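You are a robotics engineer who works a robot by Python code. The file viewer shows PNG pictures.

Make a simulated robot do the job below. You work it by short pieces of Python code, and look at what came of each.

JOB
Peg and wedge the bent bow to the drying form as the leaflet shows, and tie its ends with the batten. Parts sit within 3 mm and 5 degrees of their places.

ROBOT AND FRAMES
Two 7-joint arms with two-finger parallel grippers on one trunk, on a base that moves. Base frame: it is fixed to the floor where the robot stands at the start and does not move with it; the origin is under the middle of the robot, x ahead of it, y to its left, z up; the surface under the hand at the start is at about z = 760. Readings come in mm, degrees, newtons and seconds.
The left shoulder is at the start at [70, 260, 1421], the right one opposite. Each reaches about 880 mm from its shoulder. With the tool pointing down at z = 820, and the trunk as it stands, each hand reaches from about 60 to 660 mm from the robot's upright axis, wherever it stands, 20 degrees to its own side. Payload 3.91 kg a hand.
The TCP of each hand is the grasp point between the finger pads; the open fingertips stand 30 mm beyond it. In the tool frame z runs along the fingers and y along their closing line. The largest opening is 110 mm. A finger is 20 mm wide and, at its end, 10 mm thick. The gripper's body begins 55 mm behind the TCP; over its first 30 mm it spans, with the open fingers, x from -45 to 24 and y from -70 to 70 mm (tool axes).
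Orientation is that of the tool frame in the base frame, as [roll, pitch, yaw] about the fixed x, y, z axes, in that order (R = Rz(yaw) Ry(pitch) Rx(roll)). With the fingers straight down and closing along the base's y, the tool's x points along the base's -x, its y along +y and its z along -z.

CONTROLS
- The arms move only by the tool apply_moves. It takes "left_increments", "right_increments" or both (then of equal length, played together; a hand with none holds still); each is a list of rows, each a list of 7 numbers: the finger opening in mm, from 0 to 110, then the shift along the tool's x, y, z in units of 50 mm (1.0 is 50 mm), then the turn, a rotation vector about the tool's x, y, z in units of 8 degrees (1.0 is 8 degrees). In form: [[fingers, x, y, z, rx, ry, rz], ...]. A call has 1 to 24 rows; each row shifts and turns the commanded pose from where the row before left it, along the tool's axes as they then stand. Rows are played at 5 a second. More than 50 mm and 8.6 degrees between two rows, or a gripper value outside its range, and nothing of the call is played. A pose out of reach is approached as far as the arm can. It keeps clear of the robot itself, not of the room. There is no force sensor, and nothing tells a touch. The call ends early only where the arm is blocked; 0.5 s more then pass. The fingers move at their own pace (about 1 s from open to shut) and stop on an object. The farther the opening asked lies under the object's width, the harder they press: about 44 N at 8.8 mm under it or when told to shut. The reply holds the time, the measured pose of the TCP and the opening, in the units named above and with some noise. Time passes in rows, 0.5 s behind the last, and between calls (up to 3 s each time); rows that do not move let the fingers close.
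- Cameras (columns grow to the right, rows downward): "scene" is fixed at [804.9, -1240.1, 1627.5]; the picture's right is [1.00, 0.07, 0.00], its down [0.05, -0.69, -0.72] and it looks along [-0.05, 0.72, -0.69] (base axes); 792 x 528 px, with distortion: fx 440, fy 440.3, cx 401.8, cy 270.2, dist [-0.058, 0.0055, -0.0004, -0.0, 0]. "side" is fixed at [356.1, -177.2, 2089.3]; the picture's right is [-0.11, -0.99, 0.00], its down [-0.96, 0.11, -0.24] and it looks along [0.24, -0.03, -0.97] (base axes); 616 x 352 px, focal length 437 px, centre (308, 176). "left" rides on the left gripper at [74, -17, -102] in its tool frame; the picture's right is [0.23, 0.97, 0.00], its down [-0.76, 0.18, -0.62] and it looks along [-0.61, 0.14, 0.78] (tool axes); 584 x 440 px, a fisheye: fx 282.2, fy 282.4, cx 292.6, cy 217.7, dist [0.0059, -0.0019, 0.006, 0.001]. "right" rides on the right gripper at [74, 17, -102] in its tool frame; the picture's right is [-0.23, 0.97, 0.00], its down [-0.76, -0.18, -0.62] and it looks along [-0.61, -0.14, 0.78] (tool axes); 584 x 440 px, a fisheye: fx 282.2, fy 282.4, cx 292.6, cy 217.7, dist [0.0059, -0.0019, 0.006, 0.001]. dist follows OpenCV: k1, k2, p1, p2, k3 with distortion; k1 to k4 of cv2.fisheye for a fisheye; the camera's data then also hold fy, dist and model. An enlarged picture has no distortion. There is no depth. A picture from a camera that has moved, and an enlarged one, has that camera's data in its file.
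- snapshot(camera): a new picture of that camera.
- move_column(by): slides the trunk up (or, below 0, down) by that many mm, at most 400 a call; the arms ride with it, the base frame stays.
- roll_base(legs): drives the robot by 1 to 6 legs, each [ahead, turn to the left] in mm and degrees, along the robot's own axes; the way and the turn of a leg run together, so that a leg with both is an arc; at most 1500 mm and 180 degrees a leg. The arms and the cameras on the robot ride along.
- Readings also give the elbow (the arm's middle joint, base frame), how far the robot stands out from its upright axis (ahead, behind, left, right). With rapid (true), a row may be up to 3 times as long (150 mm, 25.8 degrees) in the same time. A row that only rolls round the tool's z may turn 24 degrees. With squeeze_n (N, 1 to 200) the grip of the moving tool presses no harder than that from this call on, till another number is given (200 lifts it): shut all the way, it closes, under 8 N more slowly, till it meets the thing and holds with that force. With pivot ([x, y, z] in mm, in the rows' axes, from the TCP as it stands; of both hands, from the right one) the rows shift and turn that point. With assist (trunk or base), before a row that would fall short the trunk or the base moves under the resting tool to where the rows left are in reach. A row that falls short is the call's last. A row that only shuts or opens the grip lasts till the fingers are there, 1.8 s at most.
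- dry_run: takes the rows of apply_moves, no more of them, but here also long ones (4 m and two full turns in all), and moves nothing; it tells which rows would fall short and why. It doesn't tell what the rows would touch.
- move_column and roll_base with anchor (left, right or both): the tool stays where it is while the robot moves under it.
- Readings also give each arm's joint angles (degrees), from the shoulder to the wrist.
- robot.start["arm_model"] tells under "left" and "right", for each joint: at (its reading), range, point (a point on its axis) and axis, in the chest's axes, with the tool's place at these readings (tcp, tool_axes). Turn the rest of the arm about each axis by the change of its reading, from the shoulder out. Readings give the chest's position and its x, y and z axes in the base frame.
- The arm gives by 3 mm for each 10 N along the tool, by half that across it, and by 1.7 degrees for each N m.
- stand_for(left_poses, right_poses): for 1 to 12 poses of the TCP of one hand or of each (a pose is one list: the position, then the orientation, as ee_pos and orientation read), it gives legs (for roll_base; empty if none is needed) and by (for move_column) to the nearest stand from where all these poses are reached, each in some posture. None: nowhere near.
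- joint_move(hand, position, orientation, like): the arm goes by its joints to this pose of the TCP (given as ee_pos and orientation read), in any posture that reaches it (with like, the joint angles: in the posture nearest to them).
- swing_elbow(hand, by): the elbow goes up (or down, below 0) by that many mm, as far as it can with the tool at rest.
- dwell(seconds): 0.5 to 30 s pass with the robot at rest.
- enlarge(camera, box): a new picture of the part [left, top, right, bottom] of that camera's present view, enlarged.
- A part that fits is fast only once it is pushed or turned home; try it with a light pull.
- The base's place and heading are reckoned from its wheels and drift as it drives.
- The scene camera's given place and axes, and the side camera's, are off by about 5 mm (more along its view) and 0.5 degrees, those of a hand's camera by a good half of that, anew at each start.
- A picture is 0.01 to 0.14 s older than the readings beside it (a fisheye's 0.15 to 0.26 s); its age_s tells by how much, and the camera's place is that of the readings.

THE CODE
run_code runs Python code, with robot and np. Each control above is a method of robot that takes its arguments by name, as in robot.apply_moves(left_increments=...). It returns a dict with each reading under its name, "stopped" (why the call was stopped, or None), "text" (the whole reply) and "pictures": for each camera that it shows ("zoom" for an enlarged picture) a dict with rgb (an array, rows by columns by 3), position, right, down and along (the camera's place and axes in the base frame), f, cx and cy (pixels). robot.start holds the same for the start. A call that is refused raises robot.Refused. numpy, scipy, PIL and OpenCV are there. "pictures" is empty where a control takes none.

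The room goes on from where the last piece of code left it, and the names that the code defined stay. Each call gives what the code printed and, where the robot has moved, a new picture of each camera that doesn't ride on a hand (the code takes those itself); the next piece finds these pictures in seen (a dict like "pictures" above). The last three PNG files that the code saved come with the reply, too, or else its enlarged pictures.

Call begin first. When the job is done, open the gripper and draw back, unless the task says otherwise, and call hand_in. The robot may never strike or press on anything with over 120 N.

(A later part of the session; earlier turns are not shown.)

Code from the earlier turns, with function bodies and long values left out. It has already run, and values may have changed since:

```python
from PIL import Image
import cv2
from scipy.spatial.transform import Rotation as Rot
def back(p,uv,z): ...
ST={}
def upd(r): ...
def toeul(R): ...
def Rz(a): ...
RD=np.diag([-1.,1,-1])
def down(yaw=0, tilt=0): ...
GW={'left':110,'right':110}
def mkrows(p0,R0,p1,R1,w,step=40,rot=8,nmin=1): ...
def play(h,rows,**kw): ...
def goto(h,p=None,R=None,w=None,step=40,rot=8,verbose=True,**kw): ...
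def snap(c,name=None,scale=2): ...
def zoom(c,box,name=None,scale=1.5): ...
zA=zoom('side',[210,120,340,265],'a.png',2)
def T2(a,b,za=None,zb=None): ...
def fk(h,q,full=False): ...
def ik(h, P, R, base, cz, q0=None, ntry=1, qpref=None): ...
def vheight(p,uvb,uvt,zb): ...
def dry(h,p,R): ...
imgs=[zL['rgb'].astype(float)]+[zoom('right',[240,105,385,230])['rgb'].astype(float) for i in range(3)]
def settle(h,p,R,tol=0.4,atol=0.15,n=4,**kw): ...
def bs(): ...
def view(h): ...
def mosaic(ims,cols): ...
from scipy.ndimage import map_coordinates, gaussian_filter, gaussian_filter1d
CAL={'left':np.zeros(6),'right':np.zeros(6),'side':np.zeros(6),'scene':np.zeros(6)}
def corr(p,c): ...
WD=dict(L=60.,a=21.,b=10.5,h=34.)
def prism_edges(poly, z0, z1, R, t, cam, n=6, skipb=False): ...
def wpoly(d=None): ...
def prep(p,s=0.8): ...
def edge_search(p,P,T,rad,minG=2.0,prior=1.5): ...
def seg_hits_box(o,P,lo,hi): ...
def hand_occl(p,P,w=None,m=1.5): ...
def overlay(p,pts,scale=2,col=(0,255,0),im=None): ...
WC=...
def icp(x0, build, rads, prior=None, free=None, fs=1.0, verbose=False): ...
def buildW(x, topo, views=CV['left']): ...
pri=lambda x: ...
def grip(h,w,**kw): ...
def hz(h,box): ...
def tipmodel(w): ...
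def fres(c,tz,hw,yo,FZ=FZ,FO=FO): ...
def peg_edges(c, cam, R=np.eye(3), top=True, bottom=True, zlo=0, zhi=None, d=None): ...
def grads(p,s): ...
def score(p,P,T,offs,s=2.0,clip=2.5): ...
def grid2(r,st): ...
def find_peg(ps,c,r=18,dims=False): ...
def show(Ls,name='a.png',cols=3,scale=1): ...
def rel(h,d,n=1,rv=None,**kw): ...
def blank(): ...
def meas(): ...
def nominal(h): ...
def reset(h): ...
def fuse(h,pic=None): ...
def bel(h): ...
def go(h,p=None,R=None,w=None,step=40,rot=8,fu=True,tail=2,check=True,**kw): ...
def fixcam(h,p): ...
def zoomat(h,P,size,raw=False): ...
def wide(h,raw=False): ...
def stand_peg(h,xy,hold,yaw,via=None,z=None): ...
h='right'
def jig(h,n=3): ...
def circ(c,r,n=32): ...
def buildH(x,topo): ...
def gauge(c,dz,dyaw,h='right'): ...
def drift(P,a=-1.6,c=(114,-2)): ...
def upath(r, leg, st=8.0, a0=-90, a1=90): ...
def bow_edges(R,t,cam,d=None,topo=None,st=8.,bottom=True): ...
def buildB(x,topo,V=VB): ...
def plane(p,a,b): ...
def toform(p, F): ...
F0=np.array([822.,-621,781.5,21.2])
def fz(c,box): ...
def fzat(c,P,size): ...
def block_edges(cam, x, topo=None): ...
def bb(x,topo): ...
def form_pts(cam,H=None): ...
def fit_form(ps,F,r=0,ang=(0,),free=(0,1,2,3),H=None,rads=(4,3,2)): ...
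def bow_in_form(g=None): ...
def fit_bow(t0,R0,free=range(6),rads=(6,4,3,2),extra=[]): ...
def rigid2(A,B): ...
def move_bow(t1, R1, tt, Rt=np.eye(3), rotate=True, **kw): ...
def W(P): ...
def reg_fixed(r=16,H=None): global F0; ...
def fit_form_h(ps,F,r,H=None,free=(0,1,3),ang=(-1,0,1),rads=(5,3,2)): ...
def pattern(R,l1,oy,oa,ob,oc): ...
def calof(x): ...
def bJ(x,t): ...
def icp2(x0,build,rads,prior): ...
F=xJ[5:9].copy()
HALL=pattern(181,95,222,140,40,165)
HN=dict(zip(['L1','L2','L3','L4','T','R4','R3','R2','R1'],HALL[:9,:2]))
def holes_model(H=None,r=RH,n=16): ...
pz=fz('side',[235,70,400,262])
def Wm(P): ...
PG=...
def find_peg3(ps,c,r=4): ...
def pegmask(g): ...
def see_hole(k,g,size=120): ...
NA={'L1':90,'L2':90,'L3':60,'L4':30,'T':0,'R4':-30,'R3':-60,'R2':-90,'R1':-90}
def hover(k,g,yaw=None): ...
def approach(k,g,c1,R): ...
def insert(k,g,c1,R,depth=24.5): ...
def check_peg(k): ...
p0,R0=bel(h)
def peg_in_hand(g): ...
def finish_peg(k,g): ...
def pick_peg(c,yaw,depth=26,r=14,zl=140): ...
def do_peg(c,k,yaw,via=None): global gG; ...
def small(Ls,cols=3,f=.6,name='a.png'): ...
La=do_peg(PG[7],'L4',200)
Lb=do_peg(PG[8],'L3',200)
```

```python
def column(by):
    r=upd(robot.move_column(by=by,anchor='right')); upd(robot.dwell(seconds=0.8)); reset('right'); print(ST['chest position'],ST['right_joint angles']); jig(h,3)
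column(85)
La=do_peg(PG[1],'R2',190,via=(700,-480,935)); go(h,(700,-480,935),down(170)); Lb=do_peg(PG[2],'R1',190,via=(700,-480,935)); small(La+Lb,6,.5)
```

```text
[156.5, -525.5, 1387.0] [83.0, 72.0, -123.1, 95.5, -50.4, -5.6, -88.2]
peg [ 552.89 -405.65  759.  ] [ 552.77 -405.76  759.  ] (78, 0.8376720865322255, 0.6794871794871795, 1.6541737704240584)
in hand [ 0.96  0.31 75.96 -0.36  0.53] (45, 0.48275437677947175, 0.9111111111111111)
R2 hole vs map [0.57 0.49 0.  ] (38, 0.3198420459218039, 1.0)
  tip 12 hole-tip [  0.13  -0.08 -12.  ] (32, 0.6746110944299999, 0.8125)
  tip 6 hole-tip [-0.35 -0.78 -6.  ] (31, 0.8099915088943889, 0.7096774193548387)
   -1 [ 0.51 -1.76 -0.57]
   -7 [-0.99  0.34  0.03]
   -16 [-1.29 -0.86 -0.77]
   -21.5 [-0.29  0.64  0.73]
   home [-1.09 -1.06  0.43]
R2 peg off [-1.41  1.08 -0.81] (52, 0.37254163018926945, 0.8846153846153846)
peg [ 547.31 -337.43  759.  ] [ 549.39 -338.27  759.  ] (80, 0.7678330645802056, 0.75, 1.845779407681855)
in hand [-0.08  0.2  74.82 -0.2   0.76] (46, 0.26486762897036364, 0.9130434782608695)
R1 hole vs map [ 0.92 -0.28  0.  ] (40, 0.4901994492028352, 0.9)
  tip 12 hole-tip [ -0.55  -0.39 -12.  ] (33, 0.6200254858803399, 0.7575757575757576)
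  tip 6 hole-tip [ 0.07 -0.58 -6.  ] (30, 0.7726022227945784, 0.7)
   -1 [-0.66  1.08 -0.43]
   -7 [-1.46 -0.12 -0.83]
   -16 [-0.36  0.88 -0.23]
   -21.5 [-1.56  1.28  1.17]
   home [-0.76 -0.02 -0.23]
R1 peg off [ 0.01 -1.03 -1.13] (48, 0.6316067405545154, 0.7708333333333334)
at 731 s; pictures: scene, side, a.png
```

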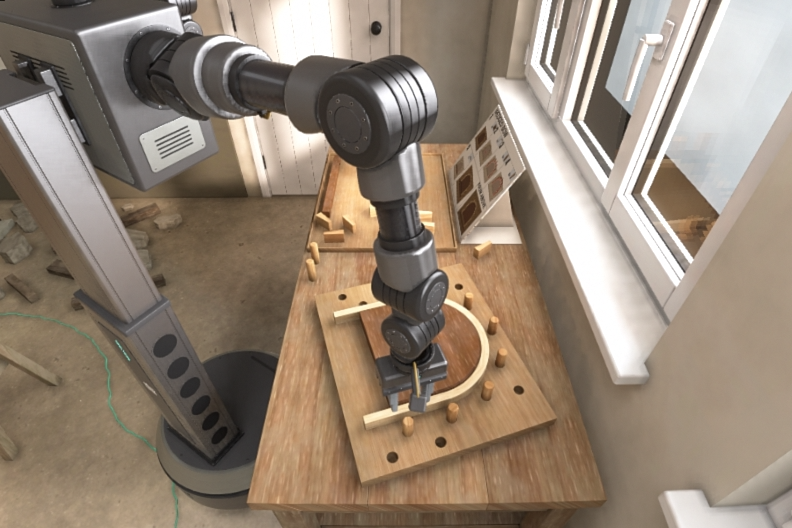

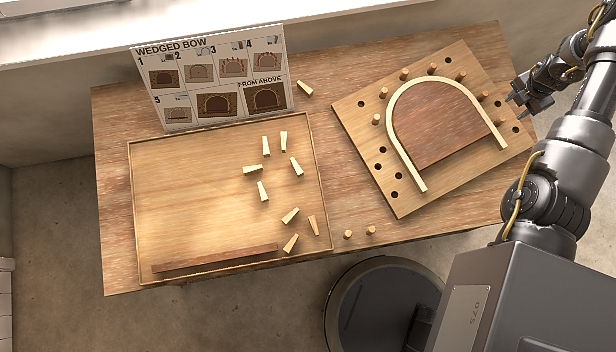

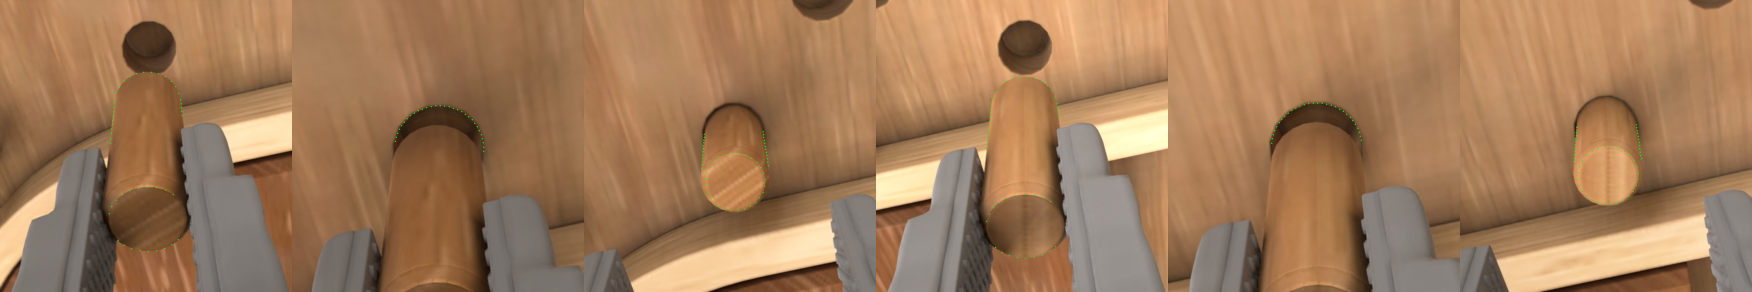

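```python
go(h,(700,-480,935),down(180))
La=do_peg(PG[3],'L2',220); Lb=do_peg(PG[4],'L1',220); small(La+Lb,6,.5)
```

```text
peg [ 484.51 -404.98  759.  ] [ 484.91 -405.09  759.  ] (80, 0.5625698848504728, 0.7875, 1.7612563932923013)
in hand [ 0.04 -0.19 73.25  0.13  0.47] (40, 0.16725578794858714, 1.0)
L2 hole vs map [ 0.34 -0.67  0.  ] (39, 0.6569606928654003, 0.8461538461538461)
  tip 12 hole-tip [ -0.19  -0.4  -12.  ] (30, 0.822671042727712, 0.6)
  tip 6 hole-tip [-0.59  0.62 -6.  ] (30, 1.0447486888021664, 0.8)
   -1 [ 0.65  1.07 -1.15]
   -7 [ 0.15 -0.03  0.05]
   -16 [-0.55 -1.63 -0.65]
   -21.5 [-0.35  0.47 -0.35]
   home [ 0.45 -0.63 -1.15]
L2 peg off [-0.11 -1.02 -0.3 ] (50, 0.7845730397350287, 0.76)
peg [ 481.85 -334.77  759.  ] [ 483.14 -333.93  759.  ] (79, 0.2859349995642182, 0.8354430379746836, 1.8691218202301512)
in hand [-0.05 -0.03 74.48 -0.01  0.77] (43, 0.2751943831055228, 0.9302325581395349)
L1 hole vs map [-0.83 -0.34  0.  ] (38, 0.49890917827441156, 0.8157894736842105)
  tip 12 hole-tip [  0.41  -0.19 -12.  ] (31, 0.9256272789526685, 0.6774193548387096)
  tip 6 hole-tip [-0.01  0.76 -6.  ] (30, 1.0772855244435546, 0.7)
   -1 [ 1.3   0.22 -0.48]
   -7 [-1.1   0.82 -2.38]
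   -16 [ 1.8  -0.08 -0.58]
   -21.5 [ 0.    0.02 -1.48]
   home [ 0.5  -0.08  1.32]
L1 peg off [-1.   -0.56  0.28] (48, 0.6579747106206773, 0.8541666666666666)
at 795 s; pictures: scene, side, a.png
```

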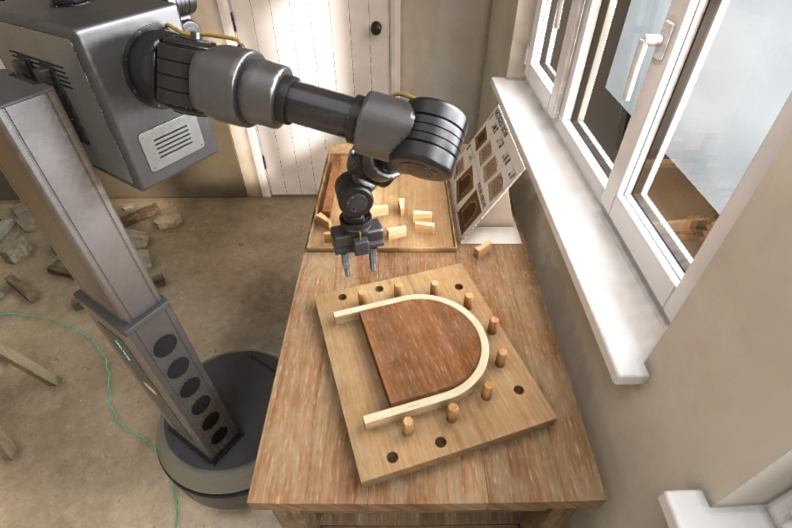

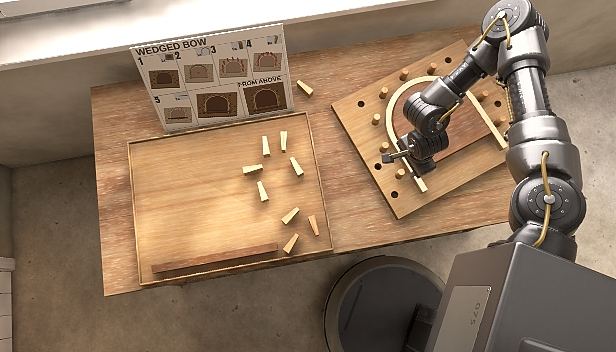

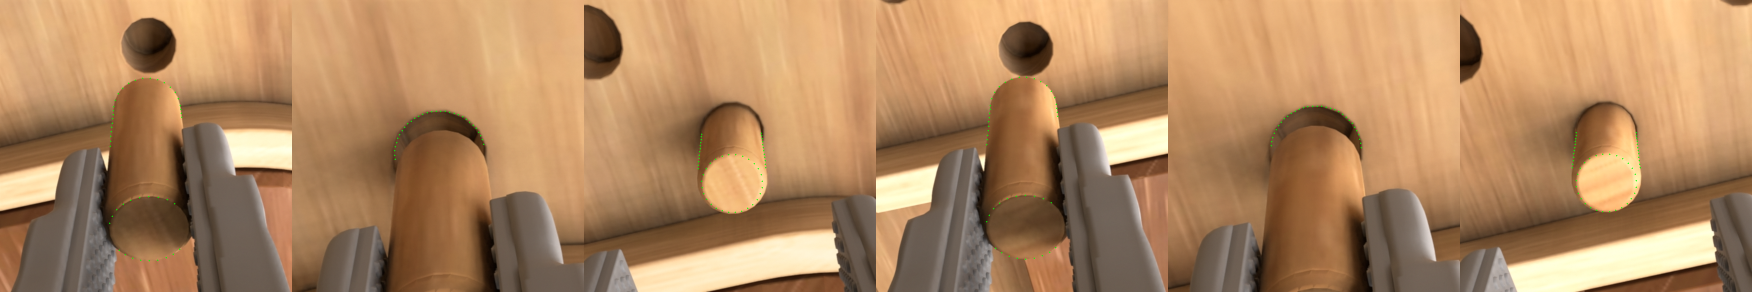

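```python
go(h,(560,-220,935),down(200))
reg_fixed(2,HALL[9:])
def check_pegs():
    V=[fzat('side',(90,100,30),110),fzat('side',(100,-100,30),110),fzat('side',(-50,180,30),110),fzat('side',(-50,-180,30),110),fzat('scene',(40,130,30),150),fzat('scene',(150,-30,30),140),fzat('scene',(20,-170,30),160)]
    out=[]
    for k in HN:
        c=np.r_[HN[k],-24.]
        def b(x,t):
            L=[]
            for p in V:
                P,T=peg_edges(x,p['position'],zlo=50,zhi=64,bottom=False); L.append((p,P+x,T))
            return L,1
        x,info=icp(c,b,[3,2]); print(k,x-c,info[:2]); out.append(x)
    return V
V=check_pegs()
# leaflet: ridge fit
gl=gaussian_filter(np.mean(imgs,0)[...,:2].mean(2),0.5)
src=np.array([[943,149],[63,319],[187,1042],[1055,901]],np.float32)/2-0.25
Hl=cv2.getPerspectiveTransform(np.array([[-210,250],[-210,-250],[210,-250],[210,250]],np.float32),src)
def lp(P,Hm): Q=np.c_[P[:,:2],np.ones(len(P))]@Hm.T; return Q[:,:2]/Q[:,2:]
def dark(P,Hm): u=lp(P,Hm); return map_coordinates(gl,[u[:,1],u[:,0]],order=3,prefilter=False)
from scipy.optimize import minimize
ctr=[]
for i,c in enumerate(HALL):
    f=lambda y:dark(circ(np.r_[y[:2],0],y[2],48)[0],Hl).mean()
    s=minimize(f,np.r_[c[:2],11.2 if i>8 else 10.5],method='Nelder-Mead',options=dict(initial_simplex=np.r_[c[:2],11.2 if i>8 else 10.5]+np.r_[np.zeros((1,3)),np.eye(3)*.7])); ctr.append(s.x)
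ctr=np.array(ctr); Hl2,_=cv2.findHomography(HALL[:,:2],lp(ctr,Hl)); print('res',np.abs(lp(HALL,Hl2)-lp(ctr,Hl)).max(),ctr[:,2])
def wout(y):
    q=np.array(wpoly(dict(L=y[3],a=y[4],b=y[5]))); s=np.linspace(.1,.9,14)[:,None]; P=np.vstack([q[i]*(1-s)+q[(i+1)%4]*s for i in range(4)])
    return P@Rz(y[2])[:2,:2].T+y[:2]
for k in HN:
    n=Rz(NA[k])[:2,0]; tau=Rz(NA[k]-90)[:2,0]; y0=np.r_[HN[k]-n*20+tau*.7,NA[k]-94.8,60,21,11]
    s=minimize(lambda y:dark(wout(y),Hl2).mean(),y0,method='Powell',options=dict(direc=np.eye(6)*0.3),bounds=[(v-1.6,v+1.6) for v in y0]); y=s.x
    print(k,'radial %.2f along %.2f head %.2f'%(181+(y[:2]-HN[k])@n,(y[:2]-HN[k])@tau,y[2]-NA[k]),y[3:])
for nm,P0,P1,ax in(('batten',(-150,-100),(-150,100),0),('bow leg',(-130,150),(-135,150),1),('bow leg',(-130,-150),(-135,-150),1),('batten end',(-150,185),(-160,185),1),('batten end',(-150,-185),(-160,-185),1),('leg end',(-170,140),(-170,148),0)):
    o=np.arange(-24,24,.1); pr_=np.array([dark(np.linspace(P0,P1,20)+np.eye(2)[ax]*d,Hl2).mean() for d in o]); d2=gaussian_filter1d(pr_,4,order=2); i=[j for j in range(1,len(o)-1) if d2[j]>d2[j-1] and d2[j]>d2[j+1] and d2[j]>0.3*d2.max()]; print(nm,o[i]+P0[ax])
Image.fromarray(mosaic([V[4]['rgb'],V[5]['rgb']],2)).save('a.png')
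```

```text
F0 [ 809.12 -624.65  781.5    21.61] -> [ 809.15 -624.72  781.5    21.63] (182, 0.16993632438361875, 0.978021978021978)
L1 [ 0.17 -0.31 -1.  ] (71, 0.4589955994034951)
L2 [-0.27 -0.65 -1.05] (72, 0.3845189132522201)
L3 [ 0.19 -0.28 -0.82] (58, 0.28131185557889166)
L4 [ 0.13  0.35 -1.55] (96, 0.30378414957388444)
T [-0.16 -0.18 -1.05] (89, 0.30271651250484993)
R4 [-0.31  0.27 -1.04] (97, 0.2910399746630409)
R3 [-0.21  0.22 -0.95] (81, 0.3288247176739345)
R2 [-0.44  0.42 -0.85] (107, 0.4615194133682289)
R1 [-0.28 -0.18 -0.92] (70, 0.2720121310221998)
res 0.13270606640634242 [10.36 10.37 10.36 10.38 10.38 10.39 10.37 10.37 10.33 10.95 10.97 10.94 10.89 10.91 10.89]
L1 radial 161.84 along 0.17 head -95.16 [61.02 22.38 11.54]
L2 radial 161.75 along 0.20 head -95.51 [61.06 22.02 12.13]
L3 radial 161.54 along 0.05 head -94.88 [60.86 22.6  12.06]
L4 radial 161.60 along -0.09 head -94.75 [60.93 22.6  12.27]
T radial 161.74 along -0.14 head -94.76 [61.12 22.57 12.28]
R4 radial 161.61 along 0.14 head -94.93 [61.29 22.48 11.88]
R3 radial 161.53 along 0.03 head -94.89 [61.19 22.56 12.04]
R2 radial 161.54 along -0.16 head -94.48 [61.1  22.6  12.03]
R1 radial 161.65 along -0.14 head -95.05 [61.06 22.52 12.03]
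batten [-166.6 -143. ]
bow leg [135.  153.4]
bow leg [-153.1 -134.6]
batten end [185.]
batten end [-184.6]
leg end [-175.  -166.4]
at 798 s; pictures: scene, side, a.png
```

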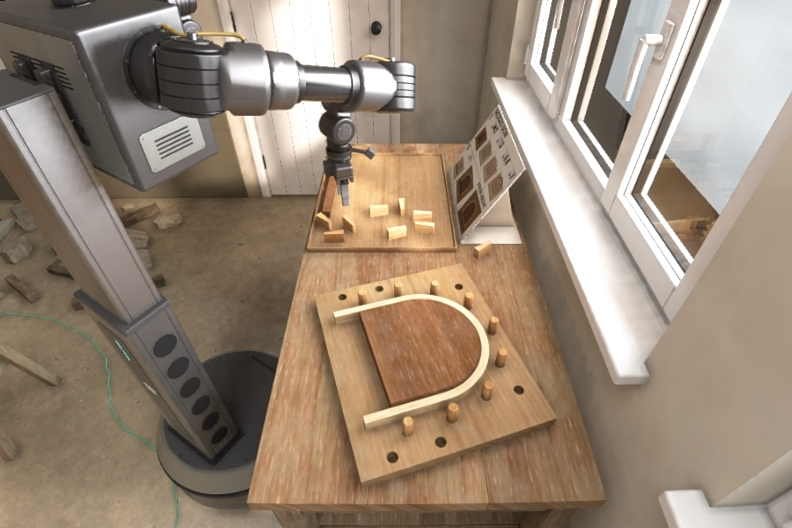

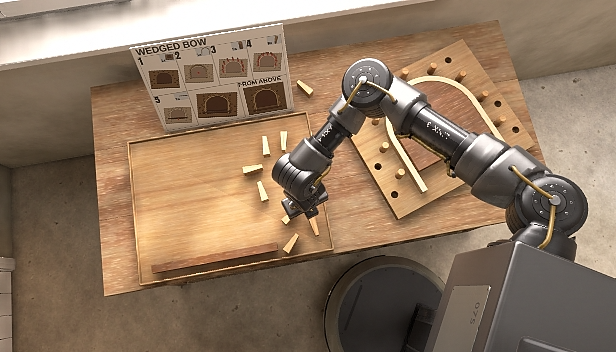

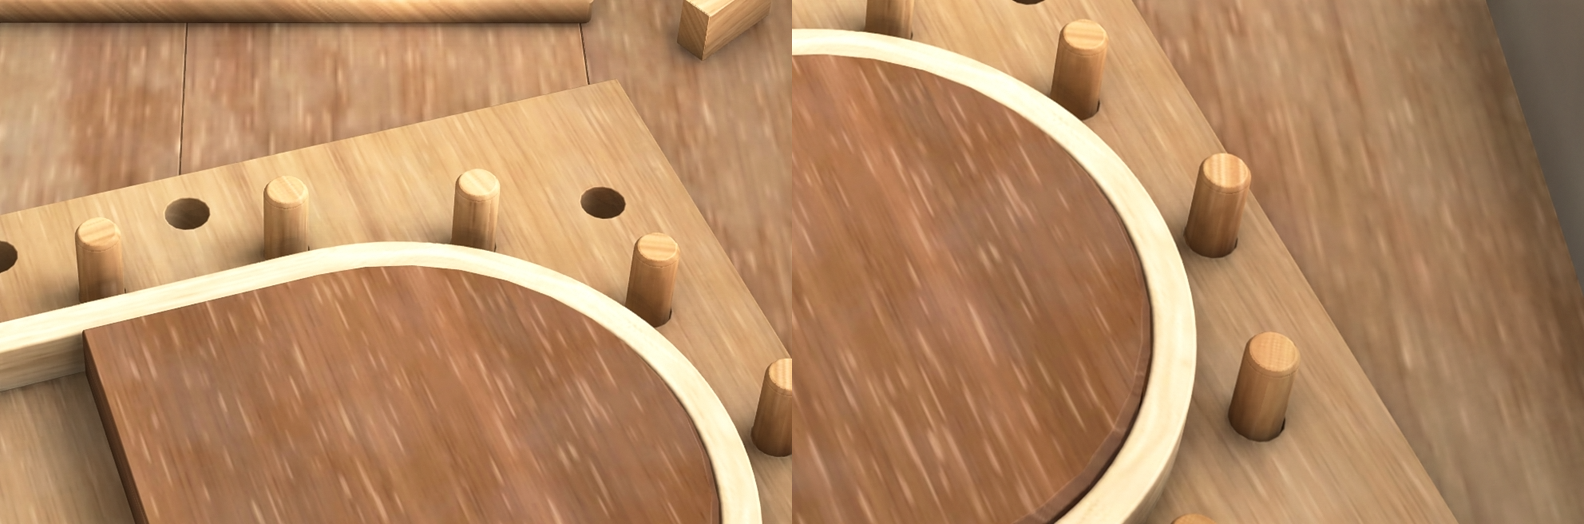

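```python
column(-95)
WS=[]
for c in WC:
    X=Wm(back(corr(toform(zA,F0),CAL['side']),np.array(c)/2,8)); a=X[:2].mean(0);b=X[2:].mean(0); WS.append([*((a+b)/2)[:2],764,np.degrees(np.arctan2(*(a-b)[1::-1]))])
X=Wm(back(pz,np.array([(540,45),(550,36),(601,73),(586,92)])/2,3)); a=X[:2].mean(0);b=X[2:].mean(0); WS.append([*((a+b)/2)[:2],759,np.degrees(np.arctan2(*(a-b)[1::-1]))])
WS=np.array(WS); print(WS)
def wedge_pts(R,t,cam,d=None,topo=None,n=2.5,skipb=False):
    d=d or WD; P,T=topo if topo is not None else prism_edges(wpoly(dict(L=60,a=21,b=11)),0,33,R,t,cam,n,skipb)
    s=P[:,0]/60+.5; P2=np.c_[P[:,0]*d['L']/60,P[:,1]*(d['a']*(1-s)+d['b']*s)/(21*(1-s)+11*s),P[:,2]*d['h']/33]
    return P2@R.T+t,T@R.T,(P,T)
WD=dict(L=60.,a=21.,b=11.,h=33.)
def find_wedge(ps,w,r=8,angs=(-4,-2,0,2,4),free=(0,1,3),rads=(6,4,3)):
    w=np.array(w,float); best=None; offs=grid2(r,0.5)
    for p in ps: prep(p)
    for a in angs:
        S=sum(score(p,*wedge_pts(Rz(w[3]+a),w[:3],p['position'])[:2],offs) for p in ps)/len(ps)
        if best is None or S.max()>best[0]: best=(S.max(),np.r_[w[:3]+offs[S.argmax()],w[3]+a])
    def b(x,topo):
        L=[];tp=[]
        for i,p in enumerate(ps):
            P,T,t=wedge_pts(Rz(x[3]),x[:3],p['position'],dict(L=x[4],a=x[5],b=x[6],h=x[7]),None if topo is None else topo[i]); L.append((p,P,T)); tp.append(t)
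        return L,tp
    x,info=icp(np.r_[best[1],WD['L'],WD['a'],WD['b'],WD['h']],b,rads,free=list(free),fs=1.5); return x,info+(float(best[0]),),b(x,None)[0]
w=WS[6]; V=[]
for dy,z in((100,870),(50,860),(0,865)):
    go(h,(w[0],w[1],z+15),down(w[3]+270+dy)); go(h,(w[0],w[1],z)); 
    if GW[h]<70: grip(h,90)
    jig(h,2); V.append(zoomat(h,w[:3]+[0,0,17],170))
x,info,L=find_wedge(V,w); print(x,info)
x,info,L=find_wedge(V,x[:4],r=1,angs=(0,),free=range(8)); print(x,info); show(L)
```

```text
[155.2, -523.6, 1290.7] [85.1, 28.8, -101.8, 108.7, -77.8, -8.4, 28.9]
[[ 791.15 -126.56  764.      0.75]
 [ 797.56 -184.7   764.    172.91]
 [ 712.77 -212.27  764.     21.17]
 [ 722.56  -79.63  764.    -84.98]
 [ 647.94  -99.89  764.     11.06]
 [ 561.46 -177.2   764.    -54.  ]
 [ 522.07 -241.34  764.   -171.85]
 [ 481.61 -168.59  764.    -42.84]
 [ 971.89 -274.31  759.     38.9 ]]
[ 522.14 -241.86  764.   -170.5    60.     21.     11.     33.  ] (319, 0.9803975916806956, 0.6269592476489029, 1.908919402739313)
[ 522.91 -241.94  765.09 -170.22   58.8    20.52   10.72   33.31] (333, 0.7496766890270443, 0.6906906906906907, 1.9661997527927504)
at 814 s; pictures: scene, side, a.png
```

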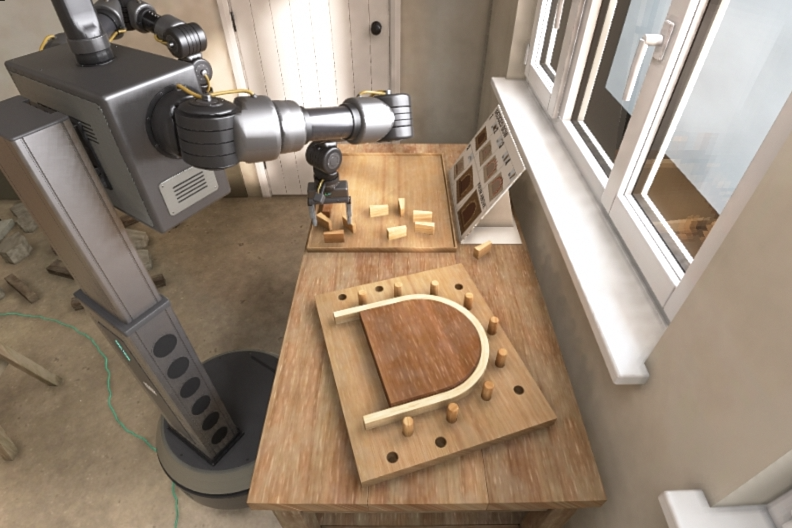

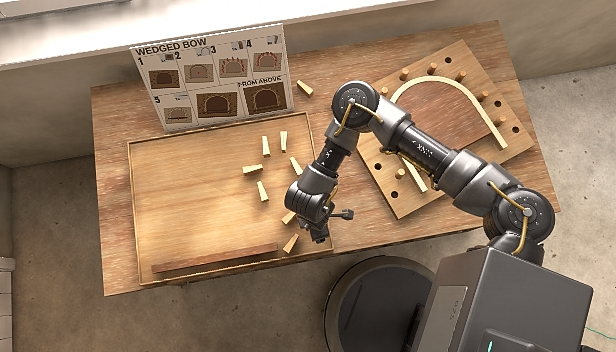

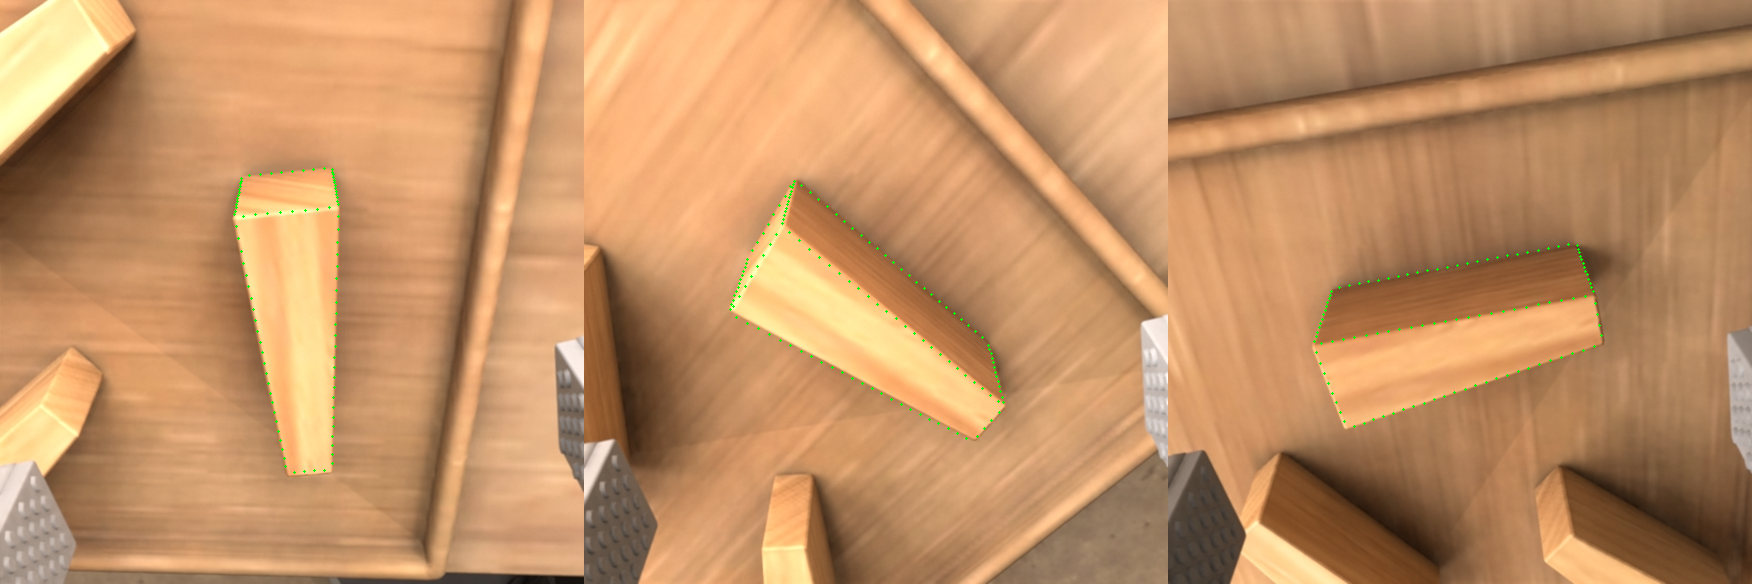

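```python
WD=dict(L=59.5,a=20.7,b=10.7,h=33.3)
def wyaw(th):
    y=(th-90)%360
    return y if y>45 else y+360
def pick_wedge(w,op=74,off=7.,tip=13,r=8):
    w=np.array(w,float); R=down(wyaw(w[3])); yv=lambda w:Rz(w[3])[:,1]
    go(h,np.r_[w[:2],905],R); 
    if GW[h]!=op: grip(h,op)
    go(h,w[:3]+yv(w)*off+[0,0,115],R,step=20)
    x,info,L=find_wedge([zoomat(h,w[:3]+[0,0,17],170)],w,r=r)
    if info[3]<1.1 or info[1]>1.6: print(x,info); show(L); raise RuntimeError('wedge not found')
    w=x[:4]; R=down(wyaw(w[3])); go(h,w[:3]+yv(w)*off+[0,0,80],R,step=12)
    x,info,L=find_wedge([zoomat(h,w[:3]+[0,0,17],190)],w,r=2,angs=(-1,0,1)); print('wedge',w,x[:4],info)
    if info[3]<1.1 or info[1]>1.8: show(L); raise RuntimeError('wedge fit poor')
    w=x[:4]; R=down(wyaw(w[3])); pg=w[:3]+yv(w)*off+[0,0,30+tip]
    go(h,pg+[0,0,26],R,step=6,fu=False,tail=0); dev=go(h,pg,R,step=9,fu=False)
    if dev[2]>3.5: go(h,pg+[0,0,60],R,step=9,fu=False); raise RuntimeError('held up %s'%dev)
    grip(h,63); grip(h,52); upd(robot.dwell(seconds=0.5)); wd=ST[h+'_gripper_width']; print('w',wd)
    if not 56<wd<61.5: raise RuntimeError('bad grip')
    g=(R.T@(w[:3]-pg),R.T@Rz(w[3]))
    go(h,pg+[0,0,16],R,step=8,fu=False,tail=0); go(h,np.r_[pg[:2],905],R,step=30)
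    return g,L
def wedge_in_hand(g):
    p0,R0=bel(h); p=zoomat(h,p0+R0@(g[0]+[0,0,-17]),180); prep(p)
    def fr(x): return x[:3],Rot.from_rotvec(np.radians(x[3:])).as_matrix()@g[1]
    def b(x,topo):
        t,Rw=fr(x); P,T,tp=wedge_pts(R0@Rw,p0+R0@t,p['position'],None,topo); return [(p,P,T)],tp
    x0=np.r_[g[0],0,0,0]; _,P,T=b(x0,None)[0][0]
    o=np.array([(a,b_,c) for a in np.arange(-3,3.1,.3) for b_ in(-.5,0,.5) for c in np.arange(-3,3.1,.5)]); S=score(p,P,T,o@R0.T,s=2,clip=2)-0.004*o[:,2]**2; x0[:3]+=o[S.argmax()]
    x,info=icp(x0,b,[4,3,3],prior=lambda x:np.r_[(x[2]-g[0][2])/1.5,x[1]/0.3,x[3:5]/0.3,x[5]/1.],fs=1.5)
    return fr(x),x,info,b(x,None)[0]
def wmask(g):
    def m(p,P):
        t=p['tcp']+p['Rt']@g[0]; Rw=p['Rt']@g[1]
        return ~seg_hits_box(Rw.T@(p['position']-t),(P-t)@Rw,np.array([-31,-11,-.5]),np.array([31,9,34.]))
    return m
def see_peg(k,g=None,c=None,size=130):
    c=W((*HN[k],-25)) if c is None else c; p=zoomat(h,c+[0,0,50],size); prep(p)
    if g is not None: p['mask']=wmask(g)
    P,T=peg_edges(c,p['position'],zlo=25,zhi=64,bottom=False); o=p['position']-c; a=np.arctan2(o[1],o[0])+np.linspace(-1.2,1.2,16)
    P=np.vstack([P,np.c_[11.2*np.cos(a),11.2*np.sin(a),25+0*a]]); T=np.vstack([T,np.c_[-np.sin(a),np.cos(a),0*a]])
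    ok=~hand_occl(p,P+c)&(p['mask'](p,P+c) if g is not None else True); offs=grid2(3.5,0.35); c=c+offs[score(p,P[ok]+c,T[ok],offs,s=2,clip=2).argmax()]
    x,info=icp(c,lambda x,t:([(p,P+x,T)],1),[4,3],free=[0,1],fs=1.5); return x,info,[(p,(P+x)[ok],T)]
WRAD=161.6
def wtarget(k,pegc,d,z,out=0.):
    n=Rz(F[3]+NA[k])[:,0]; Rw=Rz(F[3]+NA[k]-94.8); return np.r_[pegc[:2],F[2]+z]-n*(181-WRAD-out)-Rw[:,0]*d,Rw
def put(g,t,Rw,**kw):
    R=Rw@g[1].T; return go(h,t-R@g[0],R,**kw)
def hover_wedge(k,g,via=None):
    global gW
    c=W((*HN[k],-25))
    if via is not None: go(h,via)
    put(g,*wtarget(k,c,13,75)); g,x,info,L1=wedge_in_hand(g); print('in hand',x,info); gW=g
    if info[1]>1.3 or np.linalg.norm(x[3:])>2.5 or abs(x[0]+7)>2.2: show(L1); raise RuntimeError('odd grip')
    put(g,*wtarget(k,c,13,63),step=10); put(g,*wtarget(k,c,13,51),step=6)
    c1,info,L2=see_peg(k,g); print(k,'peg vs map',c1-c,info)
    if info[1]>1.5 or np.linalg.norm(c1-c)>3: show(L2); raise RuntimeError('peg not found')
    return g,c1,L1+L2
g,L0=pick_wedge(x[:4]*[1,1,0,1]+[0,0,764.5,0])
g,c1,L=hover_wedge('R1',g,via=(700,-480,905)); show(L0+L)
```

```text
wedge [ 523.06 -240.87  764.5  -170.02] [ 522.9  -240.71  764.5  -170.37] (110, 0.3032170326035361, 0.8636363636363636, 2.2336411028020455)
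w 59.0
!! deviation [-0.41  0.12  3.99]
in hand [-6.14  0.13 40.89  0.09 -0.43 -0.13] (71, 0.2572108177414319, 0.8873239436619719)
R1 peg vs map [-0.66  0.9   0.  ] (68, 0.839358446541426, 0.7647058823529411)
at 830 s; pictures: scene, side, a.png
```

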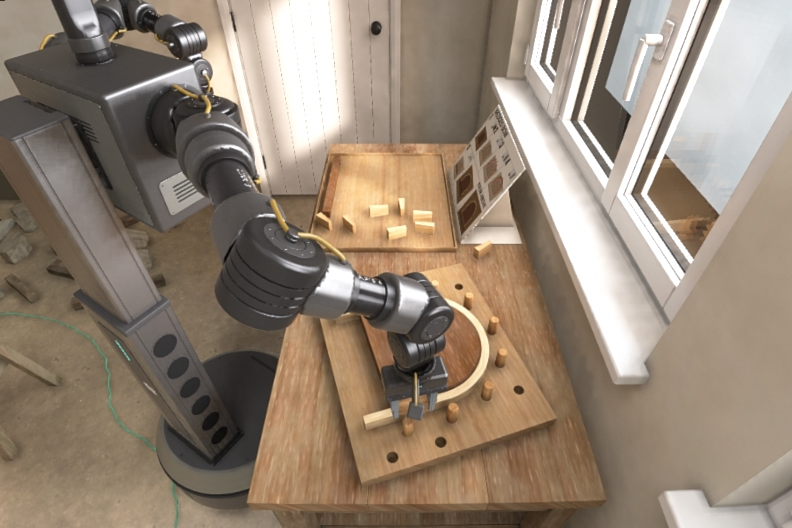

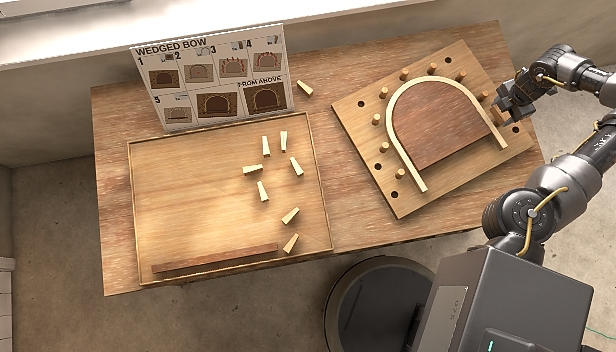

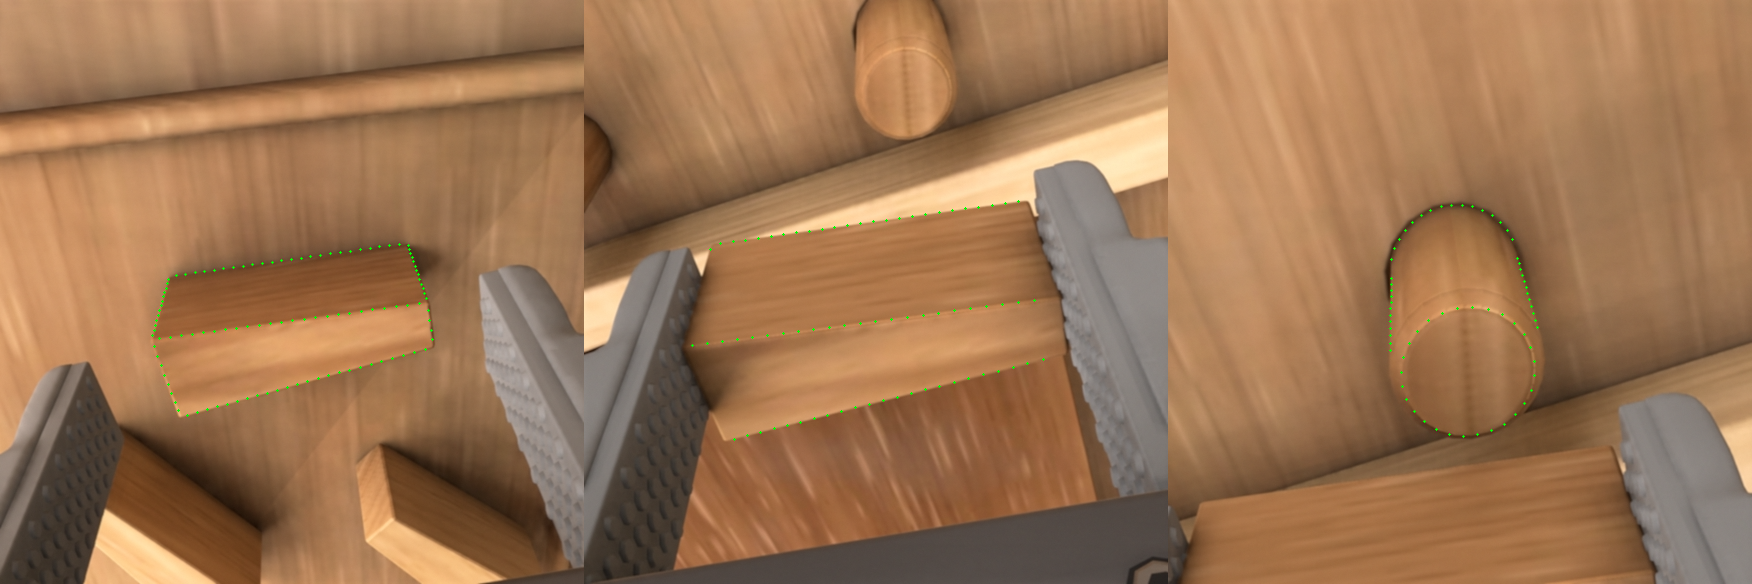

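```python
g=(np.array([-6.55,0.1,41.9]),g[1])
def lower_wedge(k,g,c1):
    dev=put(g,*wtarget(k,c1,13,35),step=4,fu=False); print('  35',dev)
    if dev[2]>3.5: put(g,*wtarget(k,c1,13,55),step=4,fu=False); raise RuntimeError('held up')
    c2,info,L=see_peg(k,g,c1); print('  peg',c2-c1,info)
    if info[1]<1.5 and np.linalg.norm(c2-c1)<2.5: c1=(c1+2*c2)/3
    for z in(23,4):
        dev=put(g,*wtarget(k,c1,13,z),step=3,fu=False); print('  ',z,dev)
        if dev[2]>3.5: put(g,*wtarget(k,c1,13,55),step=4,fu=False); raise RuntimeError('held up')
    c2,info,L=see_peg(k,g,c1); print('  peg',c2-c1,info)
    if info[1]<1.5 and np.linalg.norm(c2-c1)<2.5: c1=(c1+2*c2)/3
    return c1,L
c1,L=lower_wedge('R1',g,c1)
p=zoomat(h,W((*HN['R1'],20)),230); pa=fzat('scene',(-85,-165,20),130)
Image.fromarray(mosaic([pa['rgb'],p['rgb'][:524]],2)).save('a.png')
```

```text
35 [-0.99 -1.25 -1.45]
  peg [ 0.47 -0.52  0.  ] (68, 1.0680143203582135, 0.6470588235294118)
   23 [-0.3  -0.7  -2.25]
   4 [ 0.3  -0.   -2.25]
  peg [ 0.2  -0.51  0.  ] (68, 0.9491779279682918, 0.6470588235294118)
at 835 s; pictures: scene, side, a.png
```

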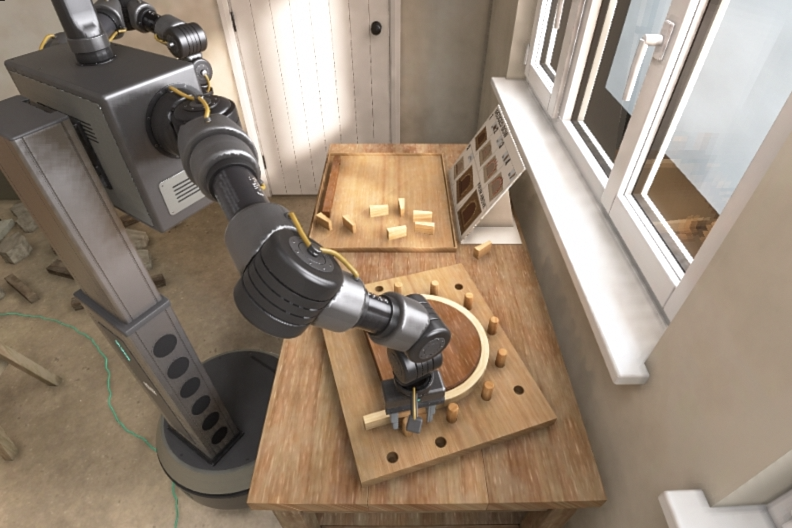

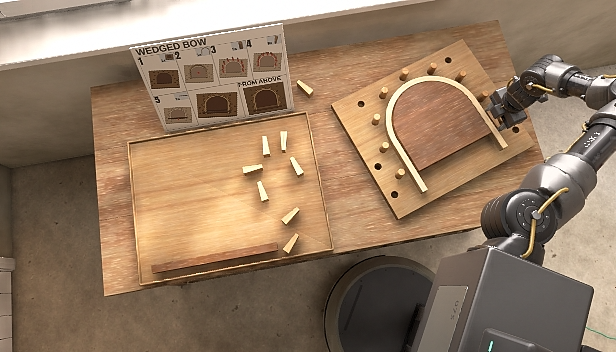

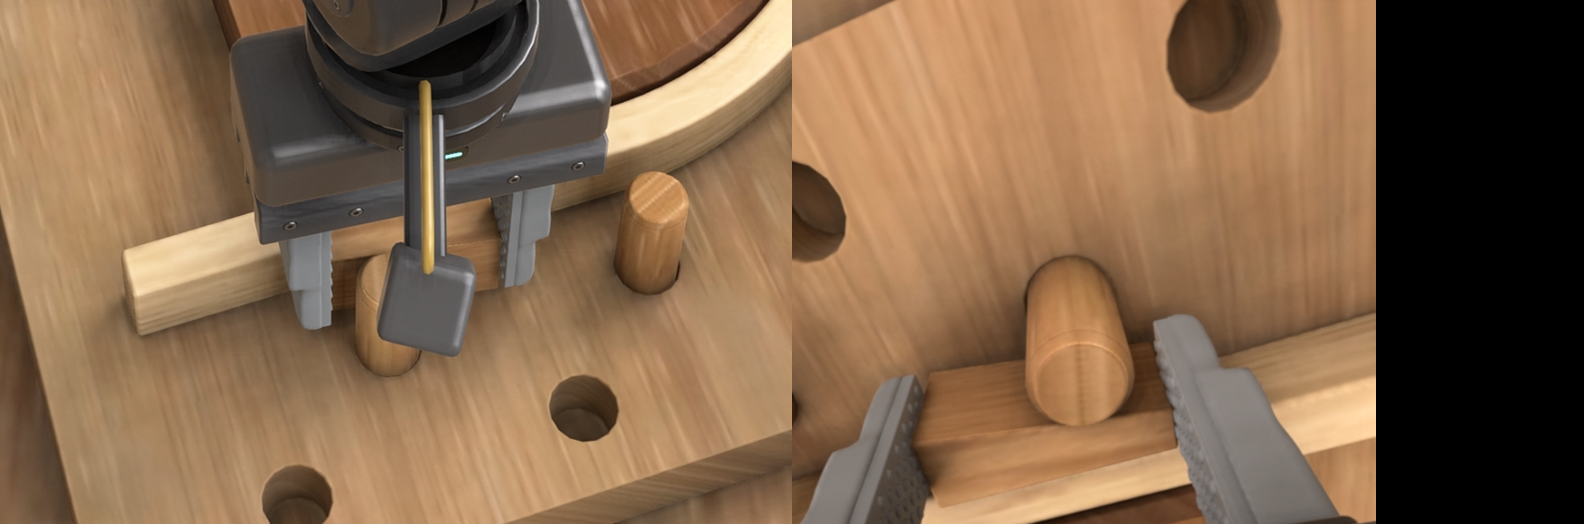

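```python
def seat_wedge(k,g,c1,z=2.5):
    dev=put(g,*wtarget(k,c1,4,z),step=2,fu=False); upd(robot.dwell(seconds=0.5))
    c2,info,L=see_peg(k,g,c1); print('  d4',dev,'peg',c2-c1,info[:2])
    tau=Rz(F[3]+NA[k]-90)[:,0]
    if info[1]<1.6 and np.linalg.norm(c2-c1)<3: c1=c1+tau*((c2-c1)@tau)*0.8
    dev=put(g,*wtarget(k,c1,-0.2,z-1),step=1.2,fu=False); upd(robot.dwell(seconds=0.5))
    c2,info,L=see_peg(k,g,c1); e=(c2-c1)@tau; print('  d0',dev,'peg',c2-c1,'short by %.2f'%e,info[:2])
    if info[1]<1.6 and 0.9<abs(e)<3: c1=c1+tau*e
    dev=put(g,*wtarget(k,c1,-0.2,0),step=1,fu=False); print('  down',dev)
    grip(h,67); p0,R0=bel(h); go(h,p0+[0,0,40],step=8,fu=False,tail=0); go(h,p0+[0,0,62],step=15); grip(h,90)
    return c1
def check_wedge(k,c1=None):
    c1,info,L=see_peg(k,None,c1); t,Rw=wtarget(k,c1,0,0); p=zoomat(h,t+[0,0,20],180); prep(p)
    def m(p,P):
        o=p['position']; ok=np.ones(len(P),bool)
        for z in np.linspace(0,45,10):
            s=(F[2]+z-o[2])/(P[:,2]-o[2]); X=o+(P-o)*s[:,None]; ok&=(np.linalg.norm(X[:,:2]-c1[:2],axis=1)>12)|(s>1)
        return ok
    p['mask']=m; x,info,L2=find_wedge([p],np.r_[t,F[3]+NA[k]-94.8],r=2.5,angs=(-1.5,0,1.5),rads=(4,3,3))
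    n=Rz(F[3]+NA[k])[:,0]; tau=Rz(F[3]+NA[k]-90)[:,0]; d=x[:3]-t
    print(k,'WEDGE along %.2f radial %.2f turn %.2f'%(d@tau,d@n,x[3]-(F[3]+NA[k]-94.8)),info); return L2
c1=seat_wedge('R1',g,c1); L=check_wedge('R1',c1)
pa=fzat('scene',(-85,-165,20),130); show(L,scale=1.3)
```

```text
d4 [-0.46  0.32 -1.45] peg [-0.6  -0.03  0.  ] (67, 1.0917593837599597)
  d0 [ 0.32 -0.21 -1.25] peg [0.42 0.48 0.  ] short by -0.56 (65, 1.3337354221209317)
  down [ 0.22 -0.21  0.15]
R1 WEDGE along 0.26 radial -0.88 turn -0.64 (86, 0.8026553452170826, 0.7209302325581395, 1.597759751623157)
at 844 s; pictures: scene, side, a.png
```

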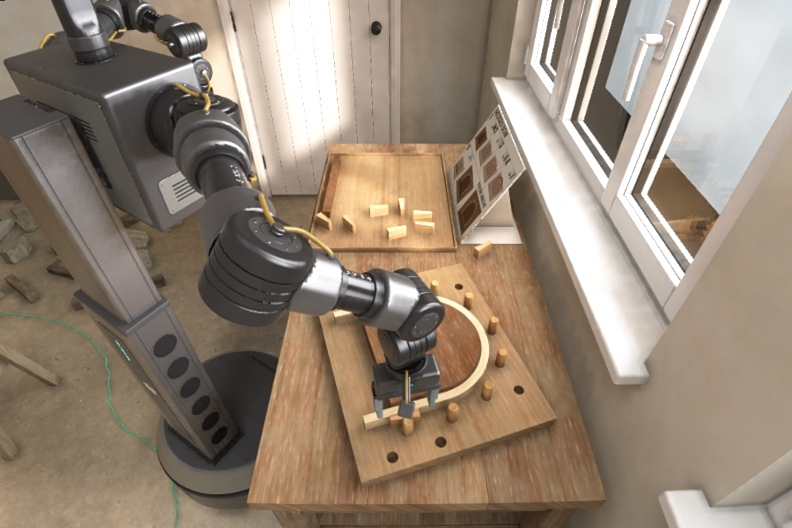

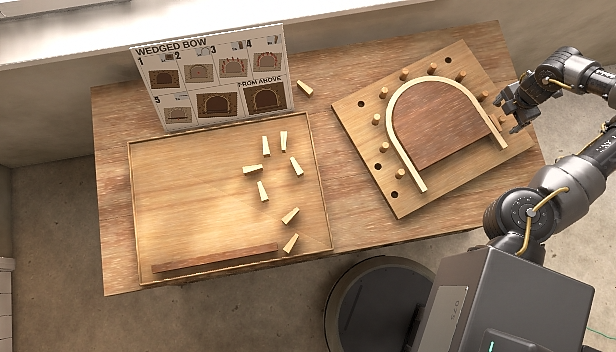

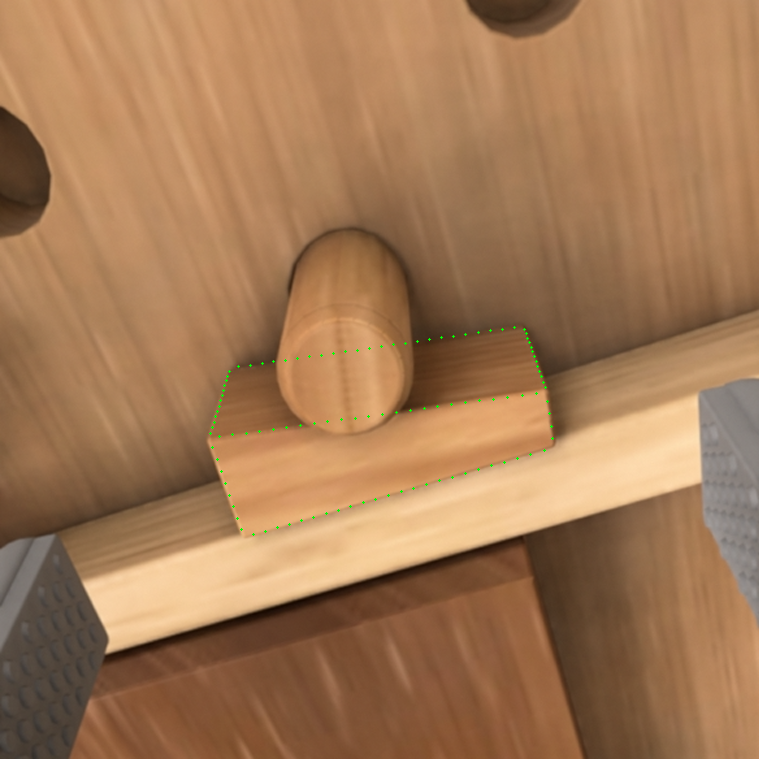

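```python
def wedge_in_hand(g):
    p0,R0=bel(h); p=zoomat(h,p0+R0@(g[0]+[0,0,-17]),180); prep(p)
    def fr(x): return x[:3],Rot.from_rotvec(np.radians(x[3:])).as_matrix()@g[1]
    def b(x,topo):
        t,Rw=fr(x); P,T,tp=wedge_pts(R0@Rw,p0+R0@t,p['position'],None,topo); return [(p,P,T)],tp
    x0=np.r_[g[0],0,0,0]; _,P,T=b(x0,None)[0][0]
    o=np.array([(a,b_,c) for a in np.arange(-3,3.1,.3) for b_ in(-.5,0,.5) for c in np.arange(-3,3.1,.5)]); S=score(p,P,T,o@R0.T,s=2,clip=2)-0.004*o[:,2]**2; x0[:3]+=o[S.argmax()]
    x,info=icp(x0,b,[4,3,3],prior=lambda x:np.r_[(x[2]-g[0][2])/1.5,x[1]/0.3,x[3:5]/0.3,x[5]/1.],fs=1.5); L=b(x,None)[0]
    # the single view is weak along its ray: go half-way back to the height known from the pick
    o=R0.T@(p['position']-p0); ray=(x[:3]+[0,0,-20]-o); ray/=ray[2]; x[:3]+=ray*(g[0][2]-x[2])*0.5
    return fr(x),x,info,L
def fixed_wedges(ks):
    for k in ks:
        n=Rz(NA[k])[:,0]; tau=Rz(NA[k]-90)[:,0]; t=np.r_[HN[k],0]-n*(181-WRAD); V=[fzat('side',t+[0,0,20],103),fzat('scene',t+[0,0,20],132)]
        def b(x,topo):
            L=[];tp=[]
            for i,p in enumerate(V):
                P,T,tt=wedge_pts(Rz(x[3]),x[:3],p['position'],None,None if topo is None else topo[i],n=2,skipb=True); ok=np.ones(len(P),bool) ; L.append((p,P[tt[0][:,2]>28],T[tt[0][:,2]>28])); tp.append(tt)
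            return L,tp
        x,info=icp(np.r_[t,NA[k]-94.8],b,[4,3,2]); d=x[:3]-t
        print(k,'fixed: along %.2f radial %.2f z %.2f turn %.2f'%(d@tau,d@n,d[2],x[3]-NA[k]+94.8),info[:2])
    return b(x,None)[0]
def rise(): p0,R0=bel(h); go(h,np.r_[p0[:2],905])
def place_wedge(k,g,via=None):
    g,c1,L=hover_wedge(k,g,via); c1,L2=lower_wedge(k,g,c1); c1=seat_wedge(k,g,c1); L3=check_wedge(k,c1); rise(); return L[:1]+L3
rise(); go(h,(700,-480,905),down(160))
WS[:8,2]=764.5
g,L0=pick_wedge(WS[5])
fixed_wedges(['R1']); t1,R1,info,L2=fit_bow(np.array([0,0,0.]),np.eye(3),rads=(3,2)); print('bow',t1,toeul(R1),info)
L=place_wedge('R2',g,via=(700,-480,905)); small(L0+L,3,.8)
```

```text
wedge [ 562.54 -179.08  764.5   -53.82] [ 563.45 -178.08  764.5   -53.9 ] (110, 0.39877907148801073, 0.9181818181818182, 2.2281257610942755)
w 58.7
R1 fixed: along 0.39 radial -0.06 z 0.70 turn -0.24 (156, 0.14632443670767642)
bow [-1.03 -0.2  -0.19] [ 0.04 -0.07 -0.02] (602, 0.5545960681979845, 0.8704318936877077)
in hand [-6.43  0.1  42.73  0.06 -0.59  0.04] (72, 0.10240340241035956, 0.9305555555555556)
R2 peg vs map [-0.71  0.62  0.  ] (68, 0.6219701970949159, 0.7794117647058824)
  35 [ 0.15 -2.46 -0.  ]
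  peg [0.85 1.42 0.  ] (67, 0.9143286939639034, 0.7014925373134329)
   23 [-0.22 -0.41  0.1 ]
   4 [ 0.48 -1.21 -0.5 ]
  peg [-0.19 -0.6   0.  ] (68, 0.8146217373518894, 0.7205882352941176)
  d4 [ 0.88 -1.33  0.1 ] peg [-0.8  -0.12  0.  ] (68, 0.660220377584557)
  d0 [-0.47 -1.69 -0.3 ] peg [ 0.31 -0.22  0.  ] short by -0.22 (68, 0.7072545048928618)
  down [-1.07 -0.69  1.6 ]
R2 WEDGE along 1.01 radial -0.41 turn 0.27 (89, 0.3109674970932169, 0.9662921348314607, 1.7777559708358621)
at 881 s; pictures: scene, side, a.png
```

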